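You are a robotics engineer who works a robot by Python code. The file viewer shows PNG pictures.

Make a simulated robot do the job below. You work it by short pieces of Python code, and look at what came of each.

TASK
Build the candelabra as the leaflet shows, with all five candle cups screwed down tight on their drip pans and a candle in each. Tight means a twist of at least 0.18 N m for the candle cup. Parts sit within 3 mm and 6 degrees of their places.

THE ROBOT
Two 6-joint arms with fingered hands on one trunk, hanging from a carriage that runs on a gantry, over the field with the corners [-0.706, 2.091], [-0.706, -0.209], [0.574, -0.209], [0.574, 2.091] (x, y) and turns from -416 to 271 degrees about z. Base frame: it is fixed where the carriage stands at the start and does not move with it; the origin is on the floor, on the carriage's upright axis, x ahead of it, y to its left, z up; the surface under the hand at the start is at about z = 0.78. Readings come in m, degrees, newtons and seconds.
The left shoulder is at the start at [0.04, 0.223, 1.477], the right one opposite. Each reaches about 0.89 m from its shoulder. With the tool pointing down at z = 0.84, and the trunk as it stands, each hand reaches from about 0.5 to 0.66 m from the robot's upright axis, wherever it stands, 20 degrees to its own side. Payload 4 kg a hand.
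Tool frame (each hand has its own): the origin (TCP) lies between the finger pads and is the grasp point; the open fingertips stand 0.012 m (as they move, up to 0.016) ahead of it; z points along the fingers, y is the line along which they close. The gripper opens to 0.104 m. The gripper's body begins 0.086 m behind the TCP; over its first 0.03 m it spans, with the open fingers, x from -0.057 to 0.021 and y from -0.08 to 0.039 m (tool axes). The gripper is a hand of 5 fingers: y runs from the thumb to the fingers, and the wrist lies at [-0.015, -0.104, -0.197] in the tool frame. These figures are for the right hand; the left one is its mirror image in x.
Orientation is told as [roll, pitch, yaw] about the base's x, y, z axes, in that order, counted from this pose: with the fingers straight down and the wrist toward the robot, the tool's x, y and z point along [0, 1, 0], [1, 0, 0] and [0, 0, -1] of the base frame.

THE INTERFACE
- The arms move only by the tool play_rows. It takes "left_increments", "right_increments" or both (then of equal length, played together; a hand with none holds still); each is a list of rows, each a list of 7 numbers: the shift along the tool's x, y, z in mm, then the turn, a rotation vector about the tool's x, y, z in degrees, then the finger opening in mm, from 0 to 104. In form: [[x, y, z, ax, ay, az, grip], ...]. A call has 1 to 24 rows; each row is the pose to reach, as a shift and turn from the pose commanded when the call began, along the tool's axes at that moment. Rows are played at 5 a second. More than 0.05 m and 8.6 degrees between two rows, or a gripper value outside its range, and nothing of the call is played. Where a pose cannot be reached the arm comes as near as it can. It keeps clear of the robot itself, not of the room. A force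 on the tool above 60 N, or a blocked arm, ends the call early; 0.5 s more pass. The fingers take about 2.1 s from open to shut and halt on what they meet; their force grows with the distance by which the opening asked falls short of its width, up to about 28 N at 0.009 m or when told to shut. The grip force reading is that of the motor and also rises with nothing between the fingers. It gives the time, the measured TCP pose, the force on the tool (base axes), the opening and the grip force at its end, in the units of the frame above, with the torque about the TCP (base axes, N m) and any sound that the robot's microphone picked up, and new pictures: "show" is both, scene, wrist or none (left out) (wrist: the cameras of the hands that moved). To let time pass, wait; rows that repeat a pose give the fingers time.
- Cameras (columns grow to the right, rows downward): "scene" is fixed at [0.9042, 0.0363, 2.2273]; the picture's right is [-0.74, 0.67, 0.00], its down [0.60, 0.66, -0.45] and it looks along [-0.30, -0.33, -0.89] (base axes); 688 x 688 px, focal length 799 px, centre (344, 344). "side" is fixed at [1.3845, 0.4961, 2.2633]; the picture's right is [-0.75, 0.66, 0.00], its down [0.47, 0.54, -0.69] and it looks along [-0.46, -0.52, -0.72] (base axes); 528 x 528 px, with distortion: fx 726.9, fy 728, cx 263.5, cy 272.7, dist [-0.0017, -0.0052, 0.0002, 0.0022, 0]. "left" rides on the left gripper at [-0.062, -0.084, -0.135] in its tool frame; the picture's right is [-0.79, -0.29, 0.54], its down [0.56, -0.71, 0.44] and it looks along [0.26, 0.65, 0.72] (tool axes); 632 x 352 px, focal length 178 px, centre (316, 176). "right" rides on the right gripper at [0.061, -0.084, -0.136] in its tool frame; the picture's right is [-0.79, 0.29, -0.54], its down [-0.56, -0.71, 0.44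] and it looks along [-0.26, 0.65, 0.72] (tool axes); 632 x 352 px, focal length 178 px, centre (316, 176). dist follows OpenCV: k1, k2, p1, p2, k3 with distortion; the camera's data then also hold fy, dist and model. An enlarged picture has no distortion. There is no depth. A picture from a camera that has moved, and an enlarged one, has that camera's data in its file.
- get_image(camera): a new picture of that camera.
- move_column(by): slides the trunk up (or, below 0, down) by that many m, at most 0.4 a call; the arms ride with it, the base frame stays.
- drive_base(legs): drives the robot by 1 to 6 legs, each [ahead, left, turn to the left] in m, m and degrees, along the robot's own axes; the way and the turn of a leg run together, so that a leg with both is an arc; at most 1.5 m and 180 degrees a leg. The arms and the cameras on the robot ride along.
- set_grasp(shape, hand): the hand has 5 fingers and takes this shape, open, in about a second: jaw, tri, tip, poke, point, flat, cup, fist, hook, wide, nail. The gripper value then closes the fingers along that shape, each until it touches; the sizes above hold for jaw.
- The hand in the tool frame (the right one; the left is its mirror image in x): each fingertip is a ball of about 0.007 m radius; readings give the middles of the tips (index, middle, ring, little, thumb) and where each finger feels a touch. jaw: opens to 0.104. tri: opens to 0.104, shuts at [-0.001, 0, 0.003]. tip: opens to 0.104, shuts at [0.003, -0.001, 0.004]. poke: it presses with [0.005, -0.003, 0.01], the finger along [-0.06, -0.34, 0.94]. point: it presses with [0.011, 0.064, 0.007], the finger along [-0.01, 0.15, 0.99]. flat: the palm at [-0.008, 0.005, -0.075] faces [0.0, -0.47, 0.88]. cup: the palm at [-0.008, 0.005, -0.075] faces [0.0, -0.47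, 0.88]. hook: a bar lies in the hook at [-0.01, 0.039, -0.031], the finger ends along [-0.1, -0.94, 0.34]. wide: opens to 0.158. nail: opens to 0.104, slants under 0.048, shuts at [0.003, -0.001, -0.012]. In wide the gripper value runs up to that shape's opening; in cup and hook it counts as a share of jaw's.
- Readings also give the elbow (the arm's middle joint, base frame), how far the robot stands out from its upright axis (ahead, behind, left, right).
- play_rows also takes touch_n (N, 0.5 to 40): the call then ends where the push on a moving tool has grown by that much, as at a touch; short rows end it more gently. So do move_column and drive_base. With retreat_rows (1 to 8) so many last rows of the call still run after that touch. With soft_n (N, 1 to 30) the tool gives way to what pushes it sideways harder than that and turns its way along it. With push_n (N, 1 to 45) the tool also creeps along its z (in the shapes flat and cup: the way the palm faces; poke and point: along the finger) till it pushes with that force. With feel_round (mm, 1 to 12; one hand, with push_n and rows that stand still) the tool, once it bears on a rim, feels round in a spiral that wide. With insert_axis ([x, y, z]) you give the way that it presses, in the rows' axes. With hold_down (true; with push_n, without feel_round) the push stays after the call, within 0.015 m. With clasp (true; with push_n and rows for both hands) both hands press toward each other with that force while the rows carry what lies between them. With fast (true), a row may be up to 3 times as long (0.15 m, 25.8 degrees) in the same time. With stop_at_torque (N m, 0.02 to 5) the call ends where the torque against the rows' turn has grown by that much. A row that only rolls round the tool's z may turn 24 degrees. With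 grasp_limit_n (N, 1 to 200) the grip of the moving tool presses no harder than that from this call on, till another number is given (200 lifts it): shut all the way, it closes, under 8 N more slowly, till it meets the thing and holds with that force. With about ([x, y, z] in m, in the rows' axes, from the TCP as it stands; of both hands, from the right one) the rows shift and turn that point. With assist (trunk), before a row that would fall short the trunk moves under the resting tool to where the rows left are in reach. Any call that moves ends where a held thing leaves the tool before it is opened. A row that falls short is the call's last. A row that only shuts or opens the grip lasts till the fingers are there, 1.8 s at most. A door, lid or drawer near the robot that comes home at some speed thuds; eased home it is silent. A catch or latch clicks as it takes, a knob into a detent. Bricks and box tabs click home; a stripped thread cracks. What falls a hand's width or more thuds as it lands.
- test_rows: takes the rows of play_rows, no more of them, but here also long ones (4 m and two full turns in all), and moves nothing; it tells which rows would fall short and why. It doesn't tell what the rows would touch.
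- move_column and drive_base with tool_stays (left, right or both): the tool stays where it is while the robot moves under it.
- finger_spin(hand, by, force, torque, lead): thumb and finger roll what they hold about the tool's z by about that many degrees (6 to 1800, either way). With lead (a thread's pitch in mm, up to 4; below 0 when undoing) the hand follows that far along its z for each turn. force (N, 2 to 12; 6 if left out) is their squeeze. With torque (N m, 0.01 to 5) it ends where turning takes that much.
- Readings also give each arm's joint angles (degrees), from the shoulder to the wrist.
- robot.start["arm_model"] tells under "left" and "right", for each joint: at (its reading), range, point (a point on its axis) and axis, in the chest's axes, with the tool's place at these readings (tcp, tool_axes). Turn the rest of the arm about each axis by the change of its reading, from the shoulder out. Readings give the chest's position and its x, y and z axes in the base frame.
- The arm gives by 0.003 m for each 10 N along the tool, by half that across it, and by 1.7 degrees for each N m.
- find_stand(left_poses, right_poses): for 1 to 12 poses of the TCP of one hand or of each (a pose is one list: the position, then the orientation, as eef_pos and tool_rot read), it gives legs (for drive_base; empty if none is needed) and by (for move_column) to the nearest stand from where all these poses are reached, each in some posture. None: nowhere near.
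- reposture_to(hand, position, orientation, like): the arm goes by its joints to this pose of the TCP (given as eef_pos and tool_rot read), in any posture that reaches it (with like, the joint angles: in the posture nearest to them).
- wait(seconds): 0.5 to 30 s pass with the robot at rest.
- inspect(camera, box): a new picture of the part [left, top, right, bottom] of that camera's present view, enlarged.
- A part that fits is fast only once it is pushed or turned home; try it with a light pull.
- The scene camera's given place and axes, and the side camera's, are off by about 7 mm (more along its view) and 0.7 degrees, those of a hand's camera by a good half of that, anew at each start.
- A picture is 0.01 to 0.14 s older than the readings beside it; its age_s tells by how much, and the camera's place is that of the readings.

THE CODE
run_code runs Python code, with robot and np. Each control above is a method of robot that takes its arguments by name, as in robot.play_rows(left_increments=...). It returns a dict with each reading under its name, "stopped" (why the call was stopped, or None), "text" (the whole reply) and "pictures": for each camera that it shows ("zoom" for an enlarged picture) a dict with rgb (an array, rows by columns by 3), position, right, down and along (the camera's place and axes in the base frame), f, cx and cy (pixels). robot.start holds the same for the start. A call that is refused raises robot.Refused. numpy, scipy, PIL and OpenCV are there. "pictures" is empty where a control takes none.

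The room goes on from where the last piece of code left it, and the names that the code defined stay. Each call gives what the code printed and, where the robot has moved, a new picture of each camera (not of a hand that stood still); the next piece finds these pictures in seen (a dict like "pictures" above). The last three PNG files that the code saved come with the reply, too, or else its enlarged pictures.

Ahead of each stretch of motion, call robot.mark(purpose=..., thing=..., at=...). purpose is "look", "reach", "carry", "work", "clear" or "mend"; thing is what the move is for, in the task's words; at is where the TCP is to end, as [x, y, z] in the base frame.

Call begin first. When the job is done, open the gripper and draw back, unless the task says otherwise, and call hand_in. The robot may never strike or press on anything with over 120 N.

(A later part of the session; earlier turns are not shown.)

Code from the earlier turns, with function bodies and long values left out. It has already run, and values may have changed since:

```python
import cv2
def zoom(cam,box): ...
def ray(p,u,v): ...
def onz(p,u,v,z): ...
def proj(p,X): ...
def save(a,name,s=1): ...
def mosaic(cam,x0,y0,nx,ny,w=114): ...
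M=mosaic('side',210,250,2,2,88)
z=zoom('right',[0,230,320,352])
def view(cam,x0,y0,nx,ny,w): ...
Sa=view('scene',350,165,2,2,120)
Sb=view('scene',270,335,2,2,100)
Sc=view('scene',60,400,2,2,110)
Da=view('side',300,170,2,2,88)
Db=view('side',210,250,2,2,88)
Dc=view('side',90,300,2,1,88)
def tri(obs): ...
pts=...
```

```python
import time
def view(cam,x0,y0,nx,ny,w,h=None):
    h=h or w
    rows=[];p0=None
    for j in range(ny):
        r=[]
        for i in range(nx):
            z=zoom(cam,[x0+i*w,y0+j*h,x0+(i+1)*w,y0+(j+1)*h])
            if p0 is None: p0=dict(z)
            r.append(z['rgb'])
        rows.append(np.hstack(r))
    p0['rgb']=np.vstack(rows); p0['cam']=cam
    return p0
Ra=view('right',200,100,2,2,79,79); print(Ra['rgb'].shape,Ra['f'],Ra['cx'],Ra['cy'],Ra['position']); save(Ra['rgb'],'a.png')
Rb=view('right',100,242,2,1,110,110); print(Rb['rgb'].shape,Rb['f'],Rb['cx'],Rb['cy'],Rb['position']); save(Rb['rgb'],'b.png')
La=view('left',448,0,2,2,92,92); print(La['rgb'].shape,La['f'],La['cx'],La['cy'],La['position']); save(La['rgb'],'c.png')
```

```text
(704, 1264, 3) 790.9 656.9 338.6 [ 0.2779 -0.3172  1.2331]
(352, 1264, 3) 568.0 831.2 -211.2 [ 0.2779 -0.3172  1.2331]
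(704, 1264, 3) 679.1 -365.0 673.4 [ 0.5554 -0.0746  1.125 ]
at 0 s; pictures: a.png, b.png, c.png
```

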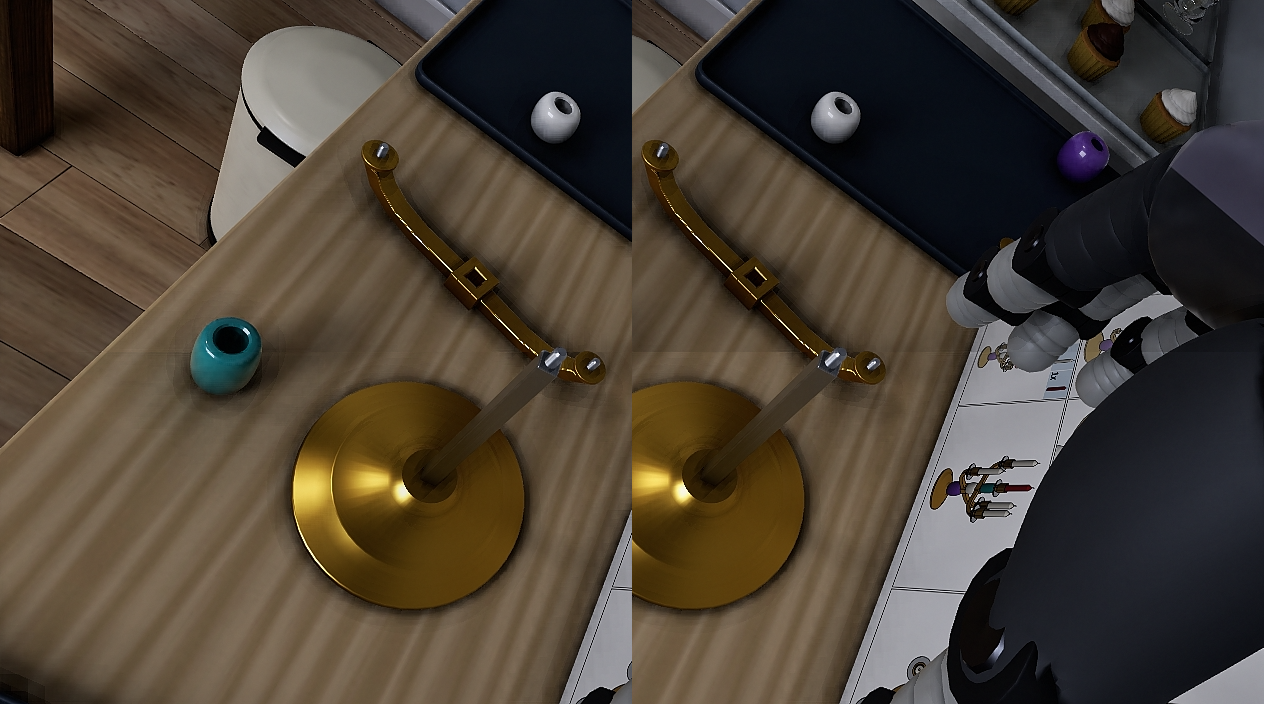

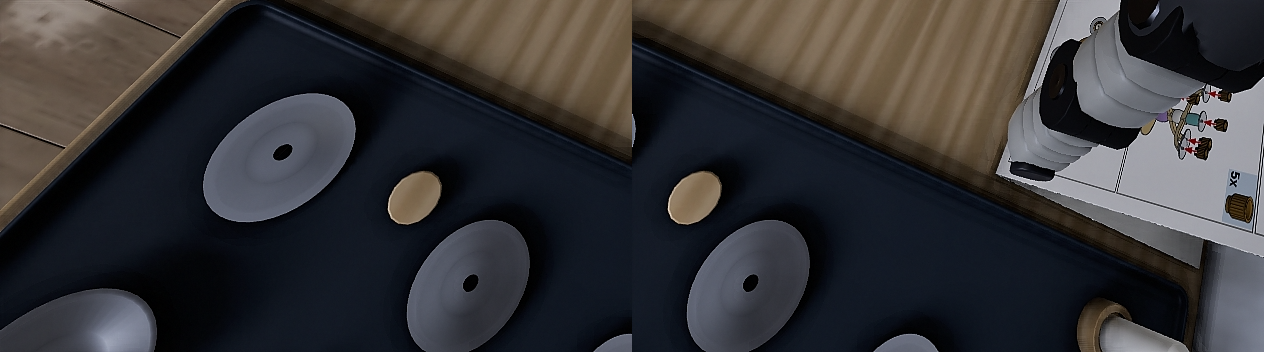

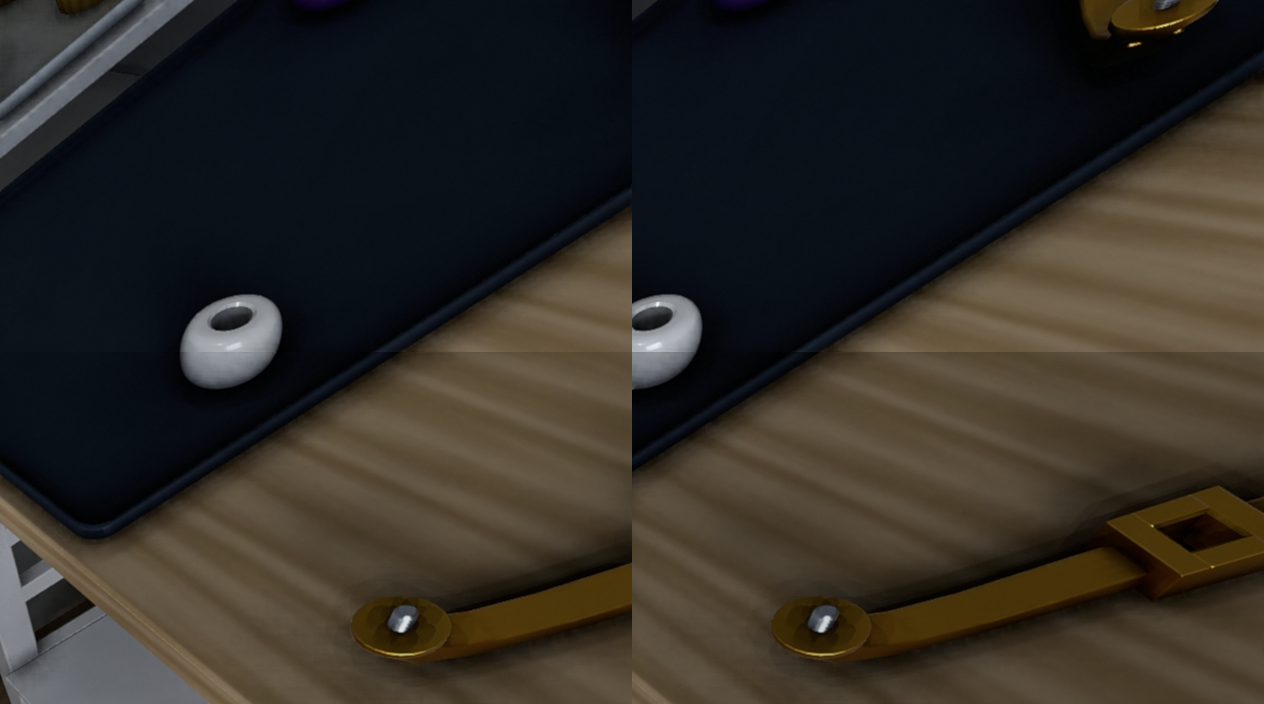

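```python
from scipy.spatial.transform import Rotation as Rot
from scipy.optimize import least_squares
def Rc(p):
    M=np.stack([p['right'],p['down'],p['along']],1)
    U,_,Vt=np.linalg.svd(M); return U@Vt
CAL={c:np.zeros(6) for c in ['scene','side','left','right']}
def cpose(p,cal=None):
    c=(cal or CAL)[p['cam']]
    R0=Rc(p); pos=p['position']+R0@c[:3]; R=R0@Rot.from_rotvec(c[3:]).as_matrix()
    if 'adj' in p:
        pos=pos+p['adj'][:3]; R=Rot.from_rotvec(p['adj'][3:]).as_matrix()@R
    return pos,R
def proj(p,X,cal=None):
    pos,R=cpose(p,cal); Y=(np.asarray(X,float)-pos)@R
    return np.stack([p['cx']+p['f']*Y[...,0]/Y[...,2],p['cy']+p['f']*Y[...,1]/Y[...,2]],-1)
def ray(p,u,v):
    pos,R=cpose(p); d=R@np.array([(u-p['cx'])/p['f'],(v-p['cy'])/p['f'],1]); return d/np.linalg.norm(d)
def onz(p,u,v,z):
    pos,R=cpose(p); d=ray(p,u,v); return pos+d*(z-pos[2])/d[2]
def tri(obs):
    A=np.zeros((3,3));b=np.zeros(3)
    for p,u,v in obs:
        d=ray(p,u,v);P=np.eye(3)-np.outer(d,d);A+=P;b+=P@cpose(p)[0]
    X=np.linalg.solve(A,b)
    return X,np.array([np.linalg.norm(np.cross(X-cpose(p)[0],ray(p,u,v))) for p,u,v in obs])
OBS={
'stem':[(Sb,690,173),(Db,630,111),(Ra,551,361)],
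'boss':[(Sb,674,405),(Db,620,352),(Ra,429,476)],
'A1':[(Sb,211,532),(Db,324,413),(Ra,588,368)],
'A2':[(Sb,551,1155),(Db,550,745),(Ra,380,156),(La,401,626)],
'Ahub':[(Sb,378,861),(Db,432,603),(Ra,475,276),(La,780,531)],
'B1':[(Sc,217,299),(Dc,144,235)],'B2':[(Sc,882,312),(Dc,608,244)],'Bhub':[(Sc,564,328),(Dc,382,268)],
'teal':[(Sb,990,701),(Db,823,499),(Ra,231,338)],
'white':[(Sc,1218,816),(Db,124,845),(Ra,563,105),(La,231,318)],
'purple':[(Sc,203,653),(Ra,816,146)],
'p1':[(Sa,415,648),(Da,303,438)],'p2':[(Sa,878,564),(Da,652,387)],'p3':[(Sa,569,871),(Da,425,576),(Rb,470,283)],'p4':[(Sa,967,995),(Da,732,648)],'p5':[(Sa,771,1122),(Da,586,727),(Rb,283,152)],
'k1':[(Sa,797,850),(Da,598,561)],'k2':[(Sa,1133,850),(Da,854,562)],'k3':[(Sa,624,999),(Da,470,653),(Rb,414,198)],
'c1':[(Sa,769,372),(Da,563,254)],'c2':[(Sa,608,483),(Da,445,319)],'cand1':[(Sa,72,367),(Da,45,203)],
'leafR':[(Sa,163,816),(Db,655,63),(Rb,717,176)],'leafL':[(Sc,983,235),(Dc,673,229)]}
def cons(P):
    r=[]
    for a,b in [('A1','A2'),('B1','B2'),('k1','k2'),('k1','k3'),('c1','c2'),('leafR','leafL')]:
        r.append((P[a][2]-P[b][2])/0.0004)
    r+=list((P['stem'][:2]-P['boss'][:2])/0.0003)
    r+=list(((P['A1']+P['A2'])[:2]/2-P['Ahub'][:2])/0.0003)
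    r+=list(((P['B1']+P['B2'])[:2]/2-P['Bhub'][:2])/0.0003)
    return r
def BA(OBS,cons,sig=1.5):
    names=list(OBS); cams=['scene','side','left','right']
    x0=np.concatenate([np.concatenate([CAL[c] for c in cams])]+[tri(OBS[n])[0] for n in names])
    def un(x):
        return {c:x[6*i:6*i+6] for i,c in enumerate(cams)},{n:x[24+3*i:27+3*i] for i,n in enumerate(names)}
    def f(x):
        cal,P=un(x); r=[]
        for c in cams:
            k=1 if c in('scene','side') else 0.55
            r+=list(cal[c][:3]/(np.array([.005,.005,.01])*k))+list(cal[c][3:]/(np.radians(0.5)*k))
        for n in names:
            for p,u,v in OBS[n]: r+=list((proj(p,P[n],cal)-[u,v])/sig)
        return np.array(r+cons(P))
    s=least_squares(f,x0,x_scale=1e-3)
    cal,P=un(s.x); C=np.linalg.inv(s.jac.T@s.jac); sd=np.sqrt(np.diag(C))
    return cal,P,un(sd),s
cal,P,sd,s=BA(OBS,cons)
CAL.update(cal)
for c in CAL: print(c,CAL[c][:3]*1000,np.degrees(CAL[c][3:]))
for n in P: print(n,P[n],sd[1][n]*1000,[np.round(proj(p,P[n])-[u,v],1).tolist() for p,u,v in OBS[n]])
print(s.cost, np.linalg.norm(P['A1']-P['A2']),np.linalg.norm(P['B1']-P['B2']))
```

```text
scene [-0.3633  0.8456 -1.0109] [-0.3531 -0.0721  0.017 ]
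side [0.2407 1.4746 3.5158] [-0.4127 -0.5163  0.4441]
left [-1.197  -1.2358 -1.1428] [0.319  0.0564 0.0763]
right [-0.4882  1.556  -0.5515] [ 0.1553 -0.155  -0.1352]
stem [ 0.4761 -0.3731  0.9605] [2.7637 2.318  3.3388] [[-0.4, -0.4], [1.8, -0.2], [-0.4, 0.8]]
boss [ 0.4759 -0.3731  0.8071] [2.7969 2.3521 4.0146] [[0.6, -0.3], [-1.8, 1.1], [0.7, -1.6]]
A1 [ 0.5983 -0.4288  0.8134] [3.0213 2.5885 3.8884] [[-0.0, 0.7], [0.5, 0.6], [1.5, -0.4]]
A2 [ 0.6454 -0.2375  0.8134] [2.9163 2.2408 3.8747] [[0.5, -0.4], [-2.0, -0.1], [-1.0, -1.4], [-0.7, 0.2]]
Ahub [ 0.6221 -0.333   0.7935] [2.9503 2.3753 3.961 ] [[0.2, -1.4], [0.0, 0.3], [-0.2, 1.2], [0.1, 0.2]]
B1 [ 0.9277 -0.6298  0.8164] [4.0043 3.4685 4.2929] [[-0.0, 0.5], [0.2, -0.7]]
B2 [ 0.7839 -0.4949  0.8165] [3.4493 2.8585 4.289 ] [[-0.0, 0.0], [0.2, 0.2]]
Bhub [ 0.8558 -0.5623  0.7965] [3.7107 3.1401 4.4246] [[0.1, -0.6], [-0.4, 0.5]]
teal [ 0.4763 -0.2484  0.8222] [2.7699 2.2625 3.8762] [[-0.5, 1.0], [1.1, -1.1], [0.4, 0.7]]
white [ 0.8042 -0.3137  0.8131] [3.3287 2.406  3.895 ] [[0.1, 0.5], [0.4, 0.3], [-0.1, 0.4], [0.6, -0.7]]
purple [ 0.9903 -0.5403  0.8253] [4.1121 3.2689 4.6752] [[-0.1, -0.1], [-0.3, -0.1]]
p1 [ 0.2067 -0.4956  0.7858] [3.7401 3.3204 5.5694] [[-0.1, -0.0], [0.2, 0.0]]
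p2 [ 0.0555 -0.4064  0.7872] [4.2497 3.2256 5.7341] [[0.3, -0.0], [-0.3, 0.0]]
p3 [ 0.2306 -0.3929  0.7853] [3.1605 2.7193 4.7833] [[0.1, 0.4], [0.2, -0.2], [0.5, 0.2]]
p4 [ 0.1661 -0.2627  0.7936] [3.5819 2.6746 5.123 ] [[0.0, -0.0], [-0.0, 0.0]]
p5 [ 0.2525 -0.2749  0.7932] [3.0085 2.45   4.4267] [[-0.3, 0.2], [-0.6, -0.2], [-0.8, 0.1]]
k1 [ 0.1659 -0.3434  0.789 ] [3.3213 2.6903 4.5674] [[-0.0, 0.1], [0.0, -0.1]]
k2 [ 0.077  -0.2632  0.789 ] [3.5517 2.6895 4.5821] [[-0.2, 0.1], [0.2, -0.1]]
k3 [ 0.2542 -0.343   0.789 ] [3.0464 2.5626 4.556 ] [[0.4, 0.5], [0.3, -0.1], [0.9, 0.4]]
c1 [ 0.0417 -0.4811  0.8165] [4.1496 3.3695 5.3401] [[0.1, 0.2], [-0.2, -0.4]]
c2 [ 0.1203 -0.487   0.8165] [3.864  3.2926 5.3378] [[0.1, -0.2], [-0.1, 0.4]]
cand1 [ 0.2666 -0.6186  0.891 ] [3.6324 3.7036 5.225 ] [[-0.1, -0.0], [0.2, 0.0]]
leafR [ 0.3211 -0.5081  0.7815] [3.1346 2.9383 4.4454] [[-0.5, -0.7], [-0.2, 0.2], [-1.7, -0.5]]
leafL [ 0.7431 -0.507   0.7815] [3.3436 2.9239 4.4459] [[-0.2, 0.2], [0.3, -0.4]]
13.36078266899668 0.19703508311149293 0.19709647621200488
at 0 s; pictures: none, as the robot has not moved
```

```python
from PIL import ImageDraw
def rect(p,c,half=0.025,n=400,gain=1.5,grid=0.005,ax=None):
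    # top view at height c[2]; picture right=+x, up=+y ; ax = (right, up) vectors otherwise
    c=np.asarray(c,float); a,b=ax if ax is not None else (np.array([1.,0,0]),np.array([0,1.,0]))
    g=((np.arange(n)+.5)/n*2-1)*half
    X=c+g[None,:,None]*a-g[:,None,None]*b
    uv=(proj(p,X)-0.5).astype(np.float32)
    im=cv2.remap(np.ascontiguousarray(p['rgb']),uv[...,0],uv[...,1],cv2.INTER_CUBIC)
    im=(255*np.clip(im/255.*gain,0,1)**0.75).astype(np.uint8)
    if grid:
        k=int(half/grid)
        for i in range(-k,k+1):
            for j in range(-k,k+1):
                cv2.circle(im,(int(n/2+i*grid/half*n/2),int(n/2+j*grid/half*n/2)),2 if (i or j) else 3,(0,255,0) if (i or j) else (255,0,0),-1)
    return im
def sheet(ims,cols):
    ims=list(ims)
    while len(ims)%cols: ims.append(np.zeros_like(ims[0]))
    return np.vstack([np.hstack(ims[i:i+cols]) for i in range(0,len(ims),cols)])
def zat(cam,X,w):
    p=dict(robot.get_image(camera=cam)['pictures'][cam]); p['cam']=cam
    u,v=proj(p,X); Hh,Ww=p['rgb'].shape[:2]; h=w*Hh/Ww
    u=np.clip(u,w/2,Ww-w/2); v=np.clip(v,h/2,Hh-h/2)
    z=dict(zoom(cam,[round(u-w/2),round(v-h/2),round(u-w/2)+w,round(v-h/2)+round(h)])); z['cam']=cam
    return z
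ims=[rect(Sb,P['stem'],0.0125),rect(Db,P['stem'],0.0125),rect(Sb,P['boss']),rect(Sb,P['Ahub']),rect(Sc,P['Bhub']),rect(Sb,P['A2']),rect(Sb,P['teal']),rect(Sc,P['white']),rect(Sc,P['purple']),rect(Sa,P['c1']),rect(Sa,P['p3']+[0,0,0.004],0.035),rect(Sa,P['k1'])]
save(sheet(ims,4),'a.png')
z=zat('scene',P['stem'],30); save(z['rgb'],'b.png')
```

```text
at 0 s; pictures: a.png, b.png
```

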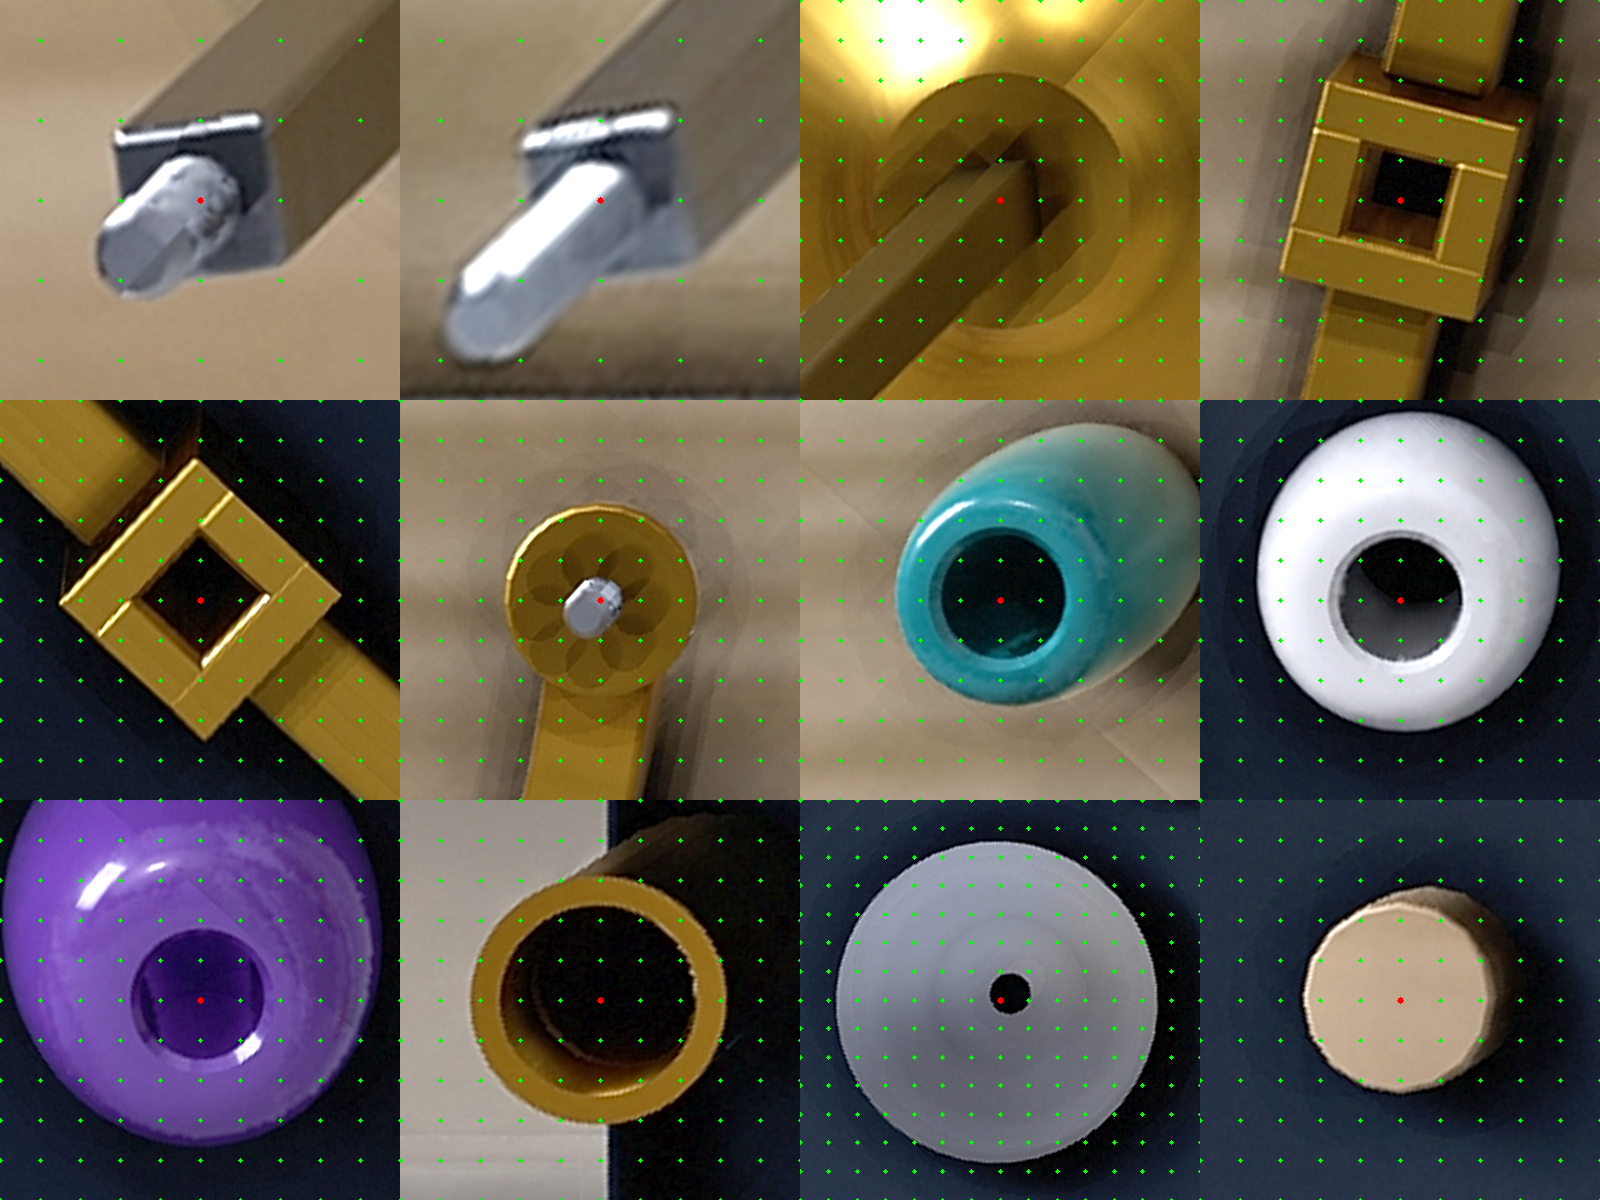

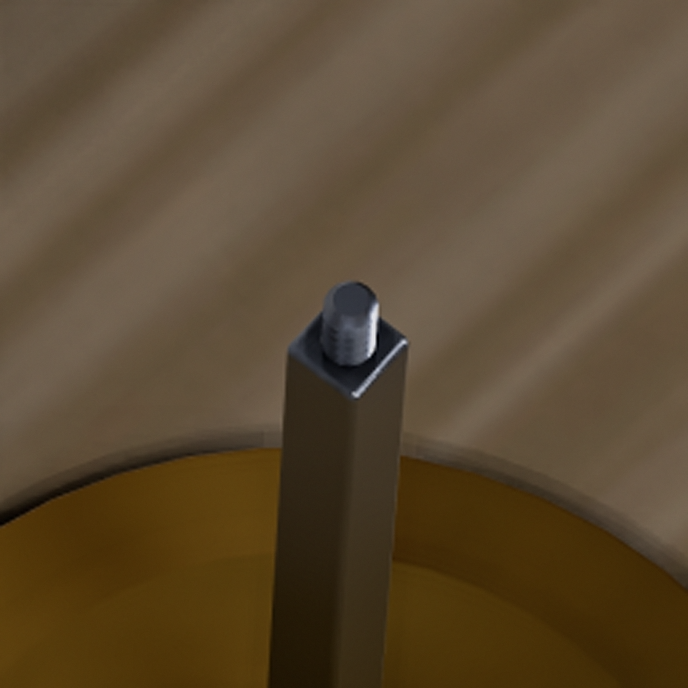

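```python
Se=view('scene',0,430,1,1,258); De=view('side',0,170,1,1,358)
save(Se['rgb'],'a.png',1.5); save(De['rgb'],'b.png',2)
Re=view('right',250,0,1,1,316,176); save(Re['rgb'],'c.png',2)
```

```text
at 0 s; pictures: a.png, b.png, c.png
```

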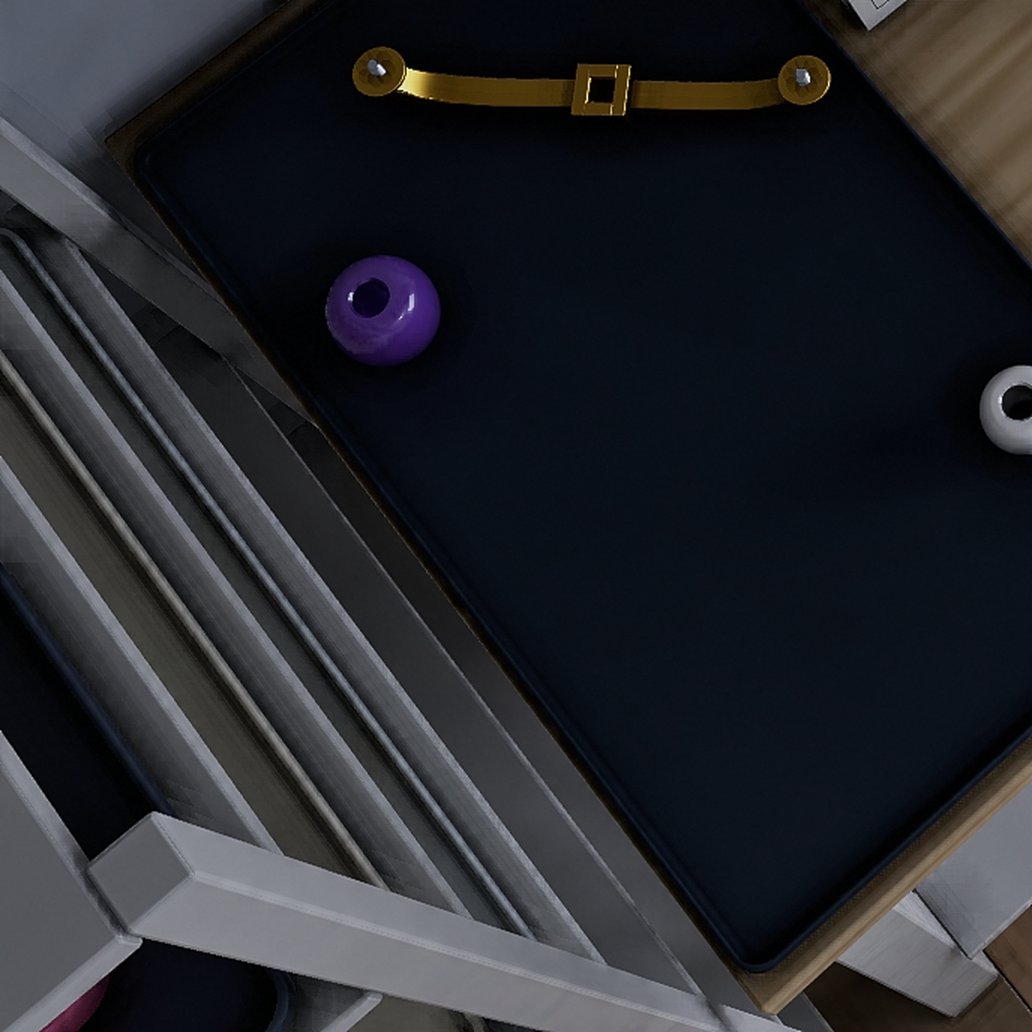

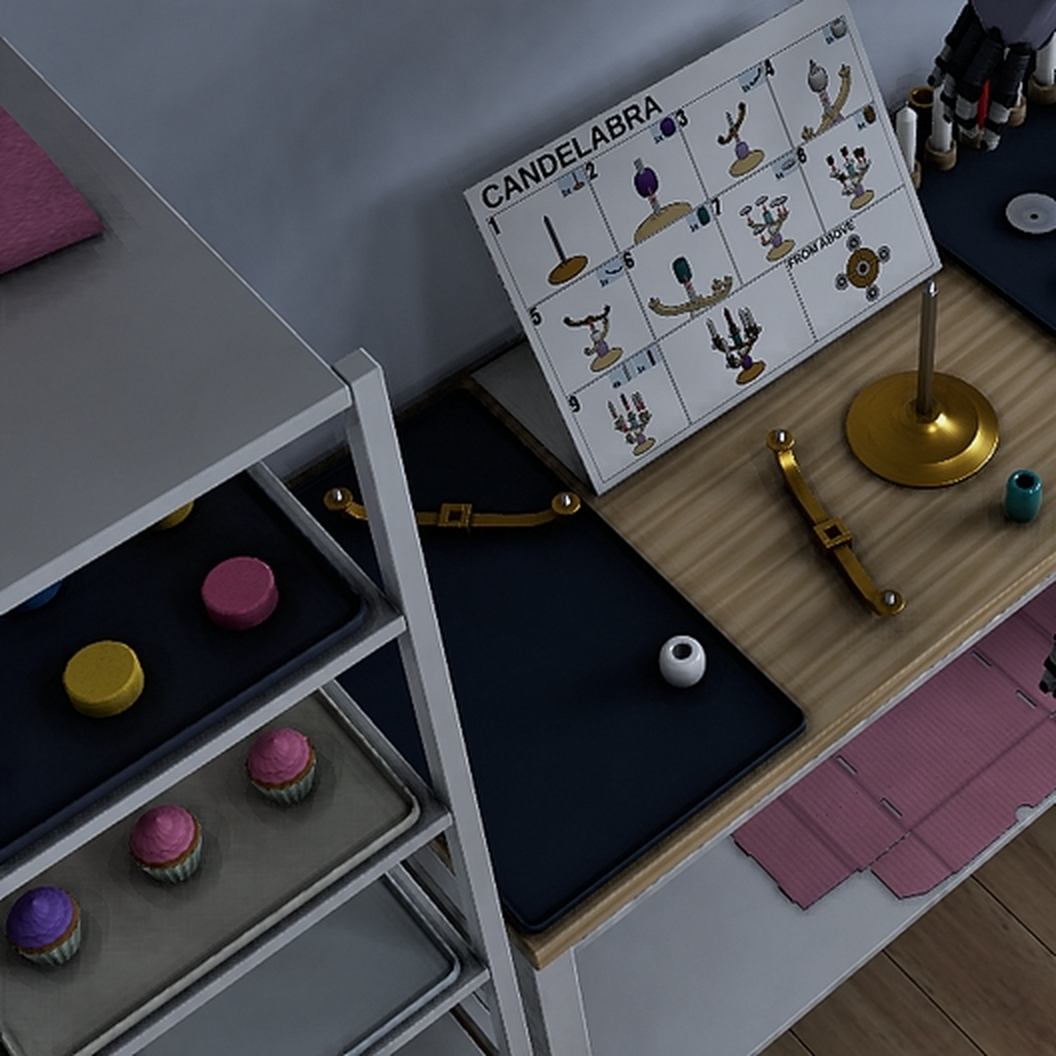

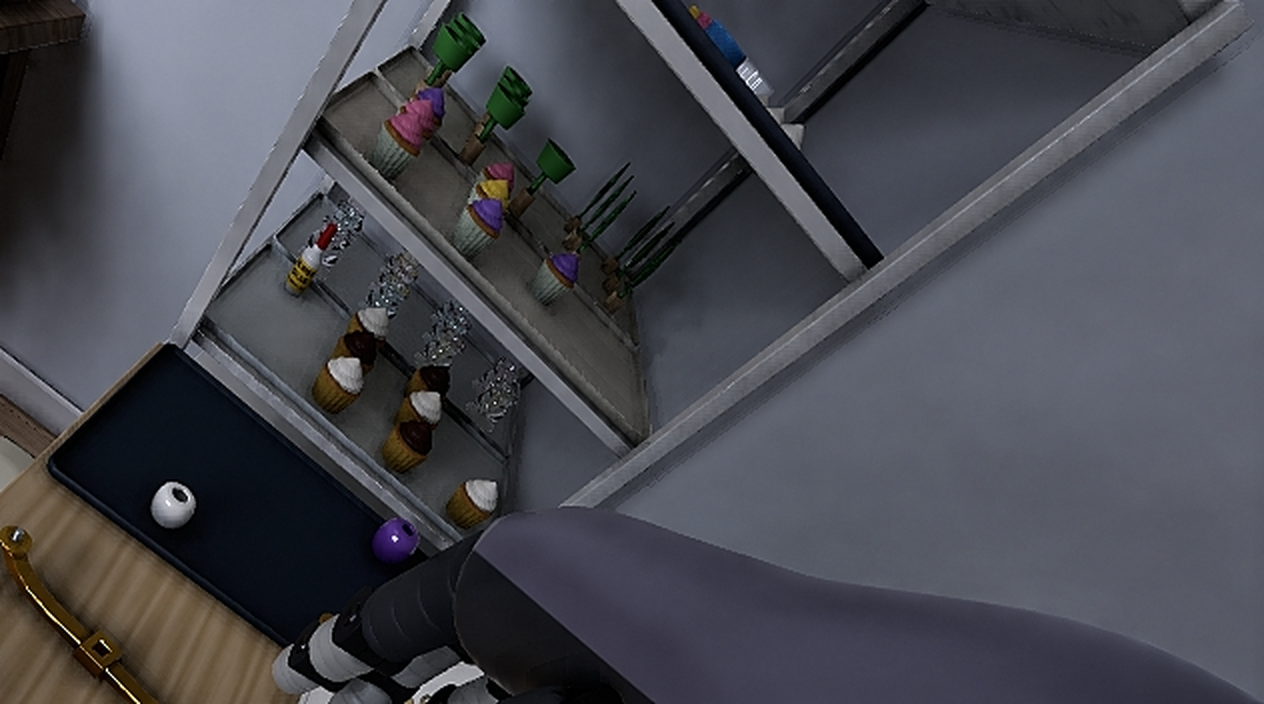

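```python
S0=dict(robot.start['pictures']['scene']);S0['cam']='scene'
print('post top corner',tri([(Se,155/1.5,813/1.5),(De,361/2,348/2)]))
print('table corners',onz(Se,105/1.5,143/1.5,.78),onz(Se,770/1.5,1008/1.5,.78),onz(Sa,1362,893,.78),onz(Sa,368,47,.78))
print('leaf top L',tri([(S0,139.5,322),(De,464/2,191/2)]),'top R',onz(S0,327,185,1.05))
print('tray R',onz(Sa,1335,860,.79),onz(Sa,800,1345,.79),' tray L',onz(S0,311,562,.79),onz(S0,152,379,.79))
for n,uv in dict(cu3=(123,272),cu4=(363,89)).items(): print(n,onz(Sa,*uv,0.8165))
print('cu5',onz(Da,429,175,0.8165))
for n,uv in dict(ca1=(72,367),ca2=(177,288),ca3=(279,209),ca4=(380,132),ca5=(477,58)).items(): print(n,onz(Sa,*uv,0.891))
AM=robot.start['arm_model']
JI=[0,1,3,4,5,6]
def fk_chest(h,q,allp=False):
    m=AM[h]; R=np.eye(3); t=np.zeros(3); pts=[]
    for i in range(7):
        p=np.array(m['point'][i]); pts.append(R@p+t)
        if i==2: continue
        a=np.array(m['axis'][i]); a=a/np.linalg.norm(a)
        Ri=Rot.from_rotvec(a*np.radians(q[i]-m['at'][i])).as_matrix()
        t=t+R@(p-Ri@p); R=R@Ri
    T=np.array(m['tool_axes']).T; U,_,Vt=np.linalg.svd(T); T=U@Vt
    if allp: return R@np.array(m['tcp'])+t,R@T,np.array(pts)
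    return R@np.array(m['tcp'])+t,R@T
R0=np.array([[0,1,0],[1,0,0],[0,0,-1.]]).T
def rpy2R(r): return Rot.from_euler('xyz',r,degrees=True).as_matrix()@R0
def R2rpy(R): return Rot.from_matrix(R@R0.T).as_euler('xyz',degrees=True)
def Rz(a): return Rot.from_euler('z',a,degrees=True).as_matrix()
def ik(h,pos,R,base,q0):
    # base=(x,y,heading,chest z)
    B=Rz(base[2]); pc=B.T@(np.asarray(pos)-[base[0],base[1],base[3]]); Rcst=B.T@R
    rg=np.array(AM[h]['range'])[JI]
    def f(x):
        q=np.zeros(7); q[JI]=x; p,Rr=fk_chest(h,q)
        return np.concatenate([(p-pc)*1000,np.degrees(Rot.from_matrix(Rr@Rcst.T).as_rotvec())*3])
    s=least_squares(f,np.clip(np.array(q0,float)[JI],rg[:,0]+.1,rg[:,1]-.1),bounds=(rg[:,0],rg[:,1]),max_nfev=60)
    q=np.zeros(7); q[JI]=s.x
    return q,np.linalg.norm(s.fun)
def armpts(h,q,base):
    return fk_chest(h,q,True)[2]@Rz(base[2]).T+[base[0],base[1],base[3]]
for h in AM:
    print(h,fk_chest(h,np.zeros(7),True))
```

```text
post top corner (array([ 1.06  , -0.2199,  1.4392]), array([0.0008, 0.0008]))
table corners [ 1.0436 -0.7038  0.78  ] [ 1.0392 -0.1953  0.78  ] [ 0.0243 -0.1987  0.78  ] [ 0.025  -0.7061  0.78  ]
leaf top L (array([ 0.7434, -0.6558,  1.0452]), array([0.0002, 0.0002])) top R [ 0.3256 -0.6547  1.05  ]
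tray R [ 0.0273 -0.2122  0.79  ] [ 0.3041 -0.2115  0.79  ]  tray L [ 0.7639 -0.2097  0.79  ] [ 0.7642 -0.6852  0.79  ]
cu3 [ 0.1881 -0.6737  0.8165]
cu4 [ 0.0625 -0.6743  0.8165]
cu5 [ 0.0473 -0.5658  0.8165]
ca1 [ 0.2666 -0.6186  0.891 ]
ca2 [ 0.2165 -0.6184  0.891 ]
ca3 [ 0.1662 -0.6189  0.891 ]
ca4 [ 0.1158 -0.619   0.891 ]
ca5 [ 0.0666 -0.6191  0.891 ]
left (array([ 0.0046,  0.2705, -0.8733]), array([[-0.    ,  0.7986, -0.6018],
       [ 1.    , -0.0001, -0.0002],
       [-0.0002, -0.6018, -0.7986]]), array([[ 0.04  ,  0.1524,  0.    ],
       [ 0.04  ,  0.223 ,  0.    ],
       [ 0.04  ,  0.223 , -0.1033],
       [ 0.0703,  0.223 , -0.3441],
       [ 0.04  ,  0.223 , -0.443 ],
       [ 0.04  ,  0.2855, -0.653 ],
       [ 0.0399,  0.2855, -0.708 ]]))
right (array([ 0.0046, -0.2707, -0.8735]), array([[ 0.0001,  0.7986, -0.6019],
       [ 1.    , -0.0001,  0.    ],
       [-0.    , -0.6019, -0.7986]]), array([[ 0.04  , -0.1523,  0.    ],
       [ 0.04  , -0.223 ,  0.    ],
       [ 0.04  , -0.223 , -0.1032],
       [ 0.0702, -0.2231, -0.3441],
       [ 0.04  , -0.223 , -0.443 ],
       [ 0.04  , -0.2857, -0.6531],
       [ 0.04  , -0.2857, -0.7081]]))
at 0 s; pictures: none, as the robot has not moved
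```

```python
Sw=view('scene',360,0,1,1,100); Dw=view('side',300,40,1,1,76)
save(np.hstack([Sw['rgb'][:528],Dw['rgb']]),'a.png')
def Ry(a): return Rot.from_euler('y',a,degrees=True).as_matrix()
def Rx(a): return Rot.from_euler('x',a,degrees=True).as_matrix()
def ori(psi,tilt=0,pitch=0): return Rz(psi)@R0@Ry(tilt)@Rx(pitch)
Q={h:np.array(robot.start[h+'_joint angles']) for h in ['left','right']}
seeds={'right':[[0,30,0,90,0,0,0],[20,10,0,70,20,-40,30],[-20,50,0,110,20,-50,50],[20,20,0,70,-150,50,150],[20,20,0,70,150,50,-150]],
       'left':[[0,30,0,90,0,0,0],[20,10,0,70,-20,-40,-30],[-20,50,0,110,-20,-50,-50],[20,20,0,70,150,50,-150],[20,20,0,70,-150,50,150]]}
def allik(h,pos,R,base):
    out=[]
    for s in seeds[h]:
        q,e=ik(h,pos,R,base,s)
        if e<0.5 and not any(np.abs(q-o).max()<2 for o in out): out.append(q)
    return out
st=P['stem']
for base in [(0.574,0.0,-60,1.40),(0.574,-0.05,-70,1.40),(0.574,0.05,-60,1.33)]:
    print(base)
    for n,h,p,R in [('purple','right',[.99,-.54,.805],ori(-70,30)),('purple','right',[.99,-.54,.805],ori(-90,30)),('stemtop','right',[st[0],st[1],1.02],ori(-90,30)),('stembot','right',[st[0],st[1],.83],ori(-90,30)),('stemtop','right',[st[0],st[1],1.02],ori(-120,30)),
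        ('A','left',[.622,-.333,.79],ori(-13.8,-30)),('Atop','left',[st[0],st[1],1.0],ori(-82,-30)),('B','left',[.856,-.562,.79],ori(-133,0)),('B','right',[.856,-.562,.79],ori(-133,30))]:
        print(' ',n,h,[np.round(q).astype(int).tolist() for q in allik(h,p,R,base)])
```

```text
(0.574, 0.0, -60, 1.4)
  purple right []
  purple right []
  stemtop right []
  stembot right [[-40, 7, 0, 112, 7, -26, 42]]
  stemtop right []
  A left []
  Atop left []
  B left []
  B right []
(0.574, -0.05, -70, 1.4)
  purple right []
  purple right []
  stemtop right []
  stembot right [[-39, -2, 0, 116, 18, -33, 17]]
  stemtop right []
  A left []
  Atop left []
  B left [[36, -8, 0, 37, 30, -57, -73], [40, 1, 0, 15, -132, 47, 85]]
  B right []
(0.574, 0.05, -60, 1.33)
  purple right []
  purple right []
  stemtop right []
  stembot right [[-38, 16, 0, 123, 7, -38, 52]]
  stemtop right []
  A left []
  Atop left []
  B left []
  B right [[40, -18, 0, 34, 120, 55, -61]]
at 0 s; pictures: a.png
```

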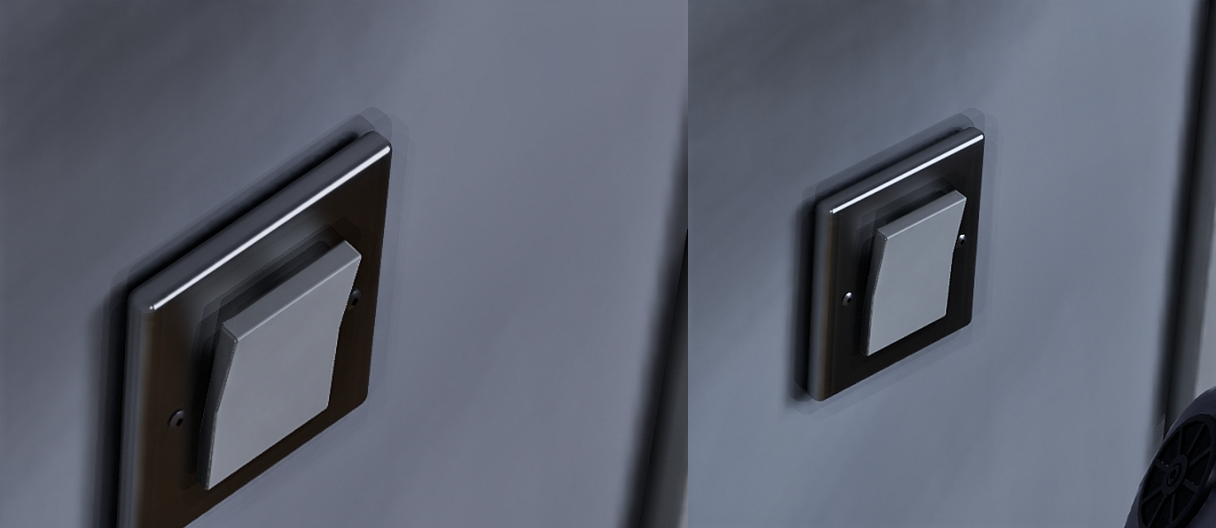

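```python
print(tri([(Sw,176,419),(Dw,848-688,299)]),tri([(Sw,355,297),(Dw,961-688,240)]),tri([(Sw,130,290),(Dw,816-688,201)]))
# vectorised kinematics
KM={}
for h in AM:
    p,R,pts=fk_chest(h,np.zeros(7),True)
    m=AM[h]; Racc=np.eye(3); ax=[]
    for i in range(7):
        if i==2: continue
        a=np.array(m['axis'][i]); a/=np.linalg.norm(a); ax.append(Racc@a)
        Racc=Racc@Rot.from_rotvec(a*np.radians(-m['at'][i])).as_matrix()
    KM[h]=dict(p=pts[JI],a=np.array(ax),tcp=p,R=R,rg=np.radians(np.array(m['range'])[JI]))
    print(h,np.round(ax,3).tolist())
def fkv(h,q):
    k=KM[h]; N=len(q); R=np.tile(np.eye(3),(N,1,1)); t=np.zeros((N,3)); Ps=[];As=[]
    for i in range(6):
        Ps.append(R@k['p'][i]+t); As.append(R@k['a'][i])
        Ri=Rot.from_rotvec(q[:,i:i+1]*k['a'][i]).as_matrix()
        t=t+np.einsum('nij,nj->ni',R,k['p'][i]-Ri@k['p'][i]); R=R@Ri
    return R@k['tcp']+t,R@k['R'],np.stack(Ps,1),np.stack(As,1)
def ikv(h,pos,Rt,q0,it=40):
    q=np.radians(np.array(q0,float)); rg=KM[h]['rg']
    for _ in range(it):
        p,R,Ps,As=fkv(h,q)
        e=np.concatenate([pos-p,0.2*Rot.from_matrix(Rt@R.transpose(0,2,1)).as_rotvec()],1)
        if np.abs(e).max()<1e-5: break
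        J=np.concatenate([np.cross(As,p[:,None]-Ps),0.2*As],2).transpose(0,2,1)
        dq=np.einsum('nji,nj->ni',J,np.linalg.solve(J@J.transpose(0,2,1)+1e-4*np.eye(6),e[...,None])[...,0])
        dq/=np.maximum(1,np.abs(dq).max(1,keepdims=True)/0.4)
        q=np.clip(q+dq,rg[:,0],rg[:,1])
    return np.degrees(q),np.linalg.norm(e,axis=1)
def toch(pos,R,bases):
    bases=np.atleast_2d(np.array(bases,float)); B=Rot.from_euler('z',bases[:,2:3],degrees=True).as_matrix().transpose(0,2,1)
    return np.einsum('nij,nj->ni',B,np.asarray(pos)-bases[:,[0,1,3]]),B@R
def margin(h,q,e):
    rg=np.degrees(KM[h]['rg']); m=np.minimum(q-rg[:,0],rg[:,1]-q).min(1)
    m=np.minimum(m,np.abs(q[:,4])-5); m=np.minimum(m,q[:,2]-15)
    return np.where(e<5e-4,m,-99)
SD={'right':[0,30,90,20,-45,30],'left':[0,30,90,-20,-45,-30]}
SF={'right':[20,10,70,-150,50,150],'left':[20,10,70,150,50,-150]}
def scan(h,poses,bases,seed):
    q=np.tile(seed,(len(bases),1)).astype(float); M=[];Qs=[]
    for p,R in poses:
        q,e=ikv(h,*toch(p,R,bases),q); M.append(margin(h,q,e)); Qs.append(q)
    return np.array(M),np.array(Qs)
import itertools
G=np.array(list(itertools.product([0.27,0.37,0.47,0.574],[-0.2,-0.1,0,0.1,0.2,0.3],[-110,-90,-70,-50,-30,-10],[1.2,1.3,1.4,1.48,1.54])))
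def best(h,poses,G=G,n=4,sds=None):
    for sd in sds or (SD[h],SF[h]):
        M,Qs=scan(h,poses,G,sd); m=M.min(0)
        for i in np.argsort(-m)[:n]:
            if m[i]>-50: print('  ',G[i],round(m[i]),np.round(Qs[:,i]).astype(int).tolist())
        print('  --',(m>5).sum())
t=time.time()
print('purple R'); best('right',[([.99,-.54,.805],ori(-70,30)),([.99,-.54,.9],ori(-70,30))])
print('stem R'); best('right',[([st[0],st[1],1.02],ori(-90,30)),([st[0],st[1],.83],ori(-90,30))])
print('A L'); best('left',[([.622,-.333,.79],ori(-13.8,-30)),([st[0],st[1],1.0],ori(-82,-30)),([st[0],st[1],.86],ori(-82,-30))])
print(time.time()-t)
```

```text
(array([ 0.1422, -0.7035,  1.1922]), array([0.0003, 0.0003])) (array([ 0.0795, -0.7036,  1.1924]), array([0.0008, 0.0008])) (array([ 0.1534, -0.7117,  1.2356]), array([0.0007, 0.0007]))
left [[0.0, -1.0, 0.0], [1.0, 0.0, 0.0], [-0.0, -1.0, 0.0], [0.0, 0.0, 1.0], [0.0, -1.0, 0.0], [-0.0, 0.0, 1.0]]
right [[0.0, -1.0, 0.0], [-1.0, 0.0, 0.0], [-0.0, -1.0, 0.0], [-0.0, -0.0, -1.0], [-0.0, -1.0, 0.0], [-0.0, -0.0, -1.0]]
purple R
   [  0.47   0.1  -10.     1.2 ] 46 [[22, 29, 75, 11, -55, 67], [25, 34, 86, 15, -69, 68]]
   [  0.574   0.2   -10.      1.2  ] 39 [[8, 49, 75, 32, -44, 66], [5, 61, 87, 39, -52, 74]]
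   [  0.47   0.   -10.     1.3 ] 39 [[15, 16, 72, -7, -45, 75], [16, 19, 88, -2, -62, 72]]
   [  0.574   0.1   -10.      1.2  ] 38 [[-3, 45, 95, 18, -52, 83], [-5, 61, 106, 27, -59, 93]]
  -- 51
   [  0.574  -0.1   -30.      1.48 ] 1 [[21, -1, 23, -111, -6, 159], [10, -11, 65, -26, -31, 65]]
  -- 0
stem R
   [  0.574   0.3   -70.      1.4  ] 34 [[16, 19, 97, 28, -68, 33], [18, 13, 63, 34, -39, 13]]
   [  0.574   0.3   -70.      1.3  ] 33 [[23, 22, 107, 30, -82, 39], [15, 15, 85, 28, -55, 26]]
   [  0.37   0.3  -50.     1.3 ] 31 [[19, 19, 111, 12, -84, 56], [9, 13, 89, 7, -52, 52]]
   [  0.37   0.3  -50.     1.4 ] 29 [[12, 16, 102, 9, -67, 54], [12, 10, 68, 6, -34, 48]]
  -- 85
   [   0.574   -0.2   -110.       1.54 ] 19 [[-41, -2, 114, -134, 52, 146], [-25, -4, 63, -103, 34, 102]]
   [   0.574   -0.2   -110.       1.48 ] 17 [[-43, -1, 126, -138, 60, 155], [-32, -3, 82, -117, 39, 120]]
   [   0.574   -0.1   -110.       1.54 ] 15 [[-25, -8, 106, -143, 59, 152], [-12, -7, 54, -112, 33, 111]]
   [   0.574   -0.1   -110.       1.48 ] 13 [[-26, -9, 118, -147, 69, 159], [-18, -6, 74, -127, 41, 130]]
  -- 11
A L
   [   0.27    0.3  -110.      1.3 ] 37 [[0, 23, 81, -22, -62, 118], [11, 42, 107, 41, -67, 51], [7, 31, 91, 35, -52, 38]]
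   [   0.27    0.3  -110.      1.4 ] 35 [[6, 18, 54, -35, -43, 130], [7, 34, 97, 36, -57, 42], [10, 24, 73, 38, -40, 24]]
   [   0.37    0.3  -110.      1.3 ] 32 [[5, 9, 80, -34, -66, 116], [20, 19, 107, 22, -79, 45], [13, 15, 91, 19, -58, 38]]
   [   0.27    0.3  -110.      1.2 ] 31 [[-1, 30, 99, -13, -79, 113], [19, 49, 113, 48, -78, 57], [9, 39, 104, 38, -63, 48]]
  -- 51
  -- 0
3.3607866764068604
at 0 s; pictures: none, as the robot has not moved
```

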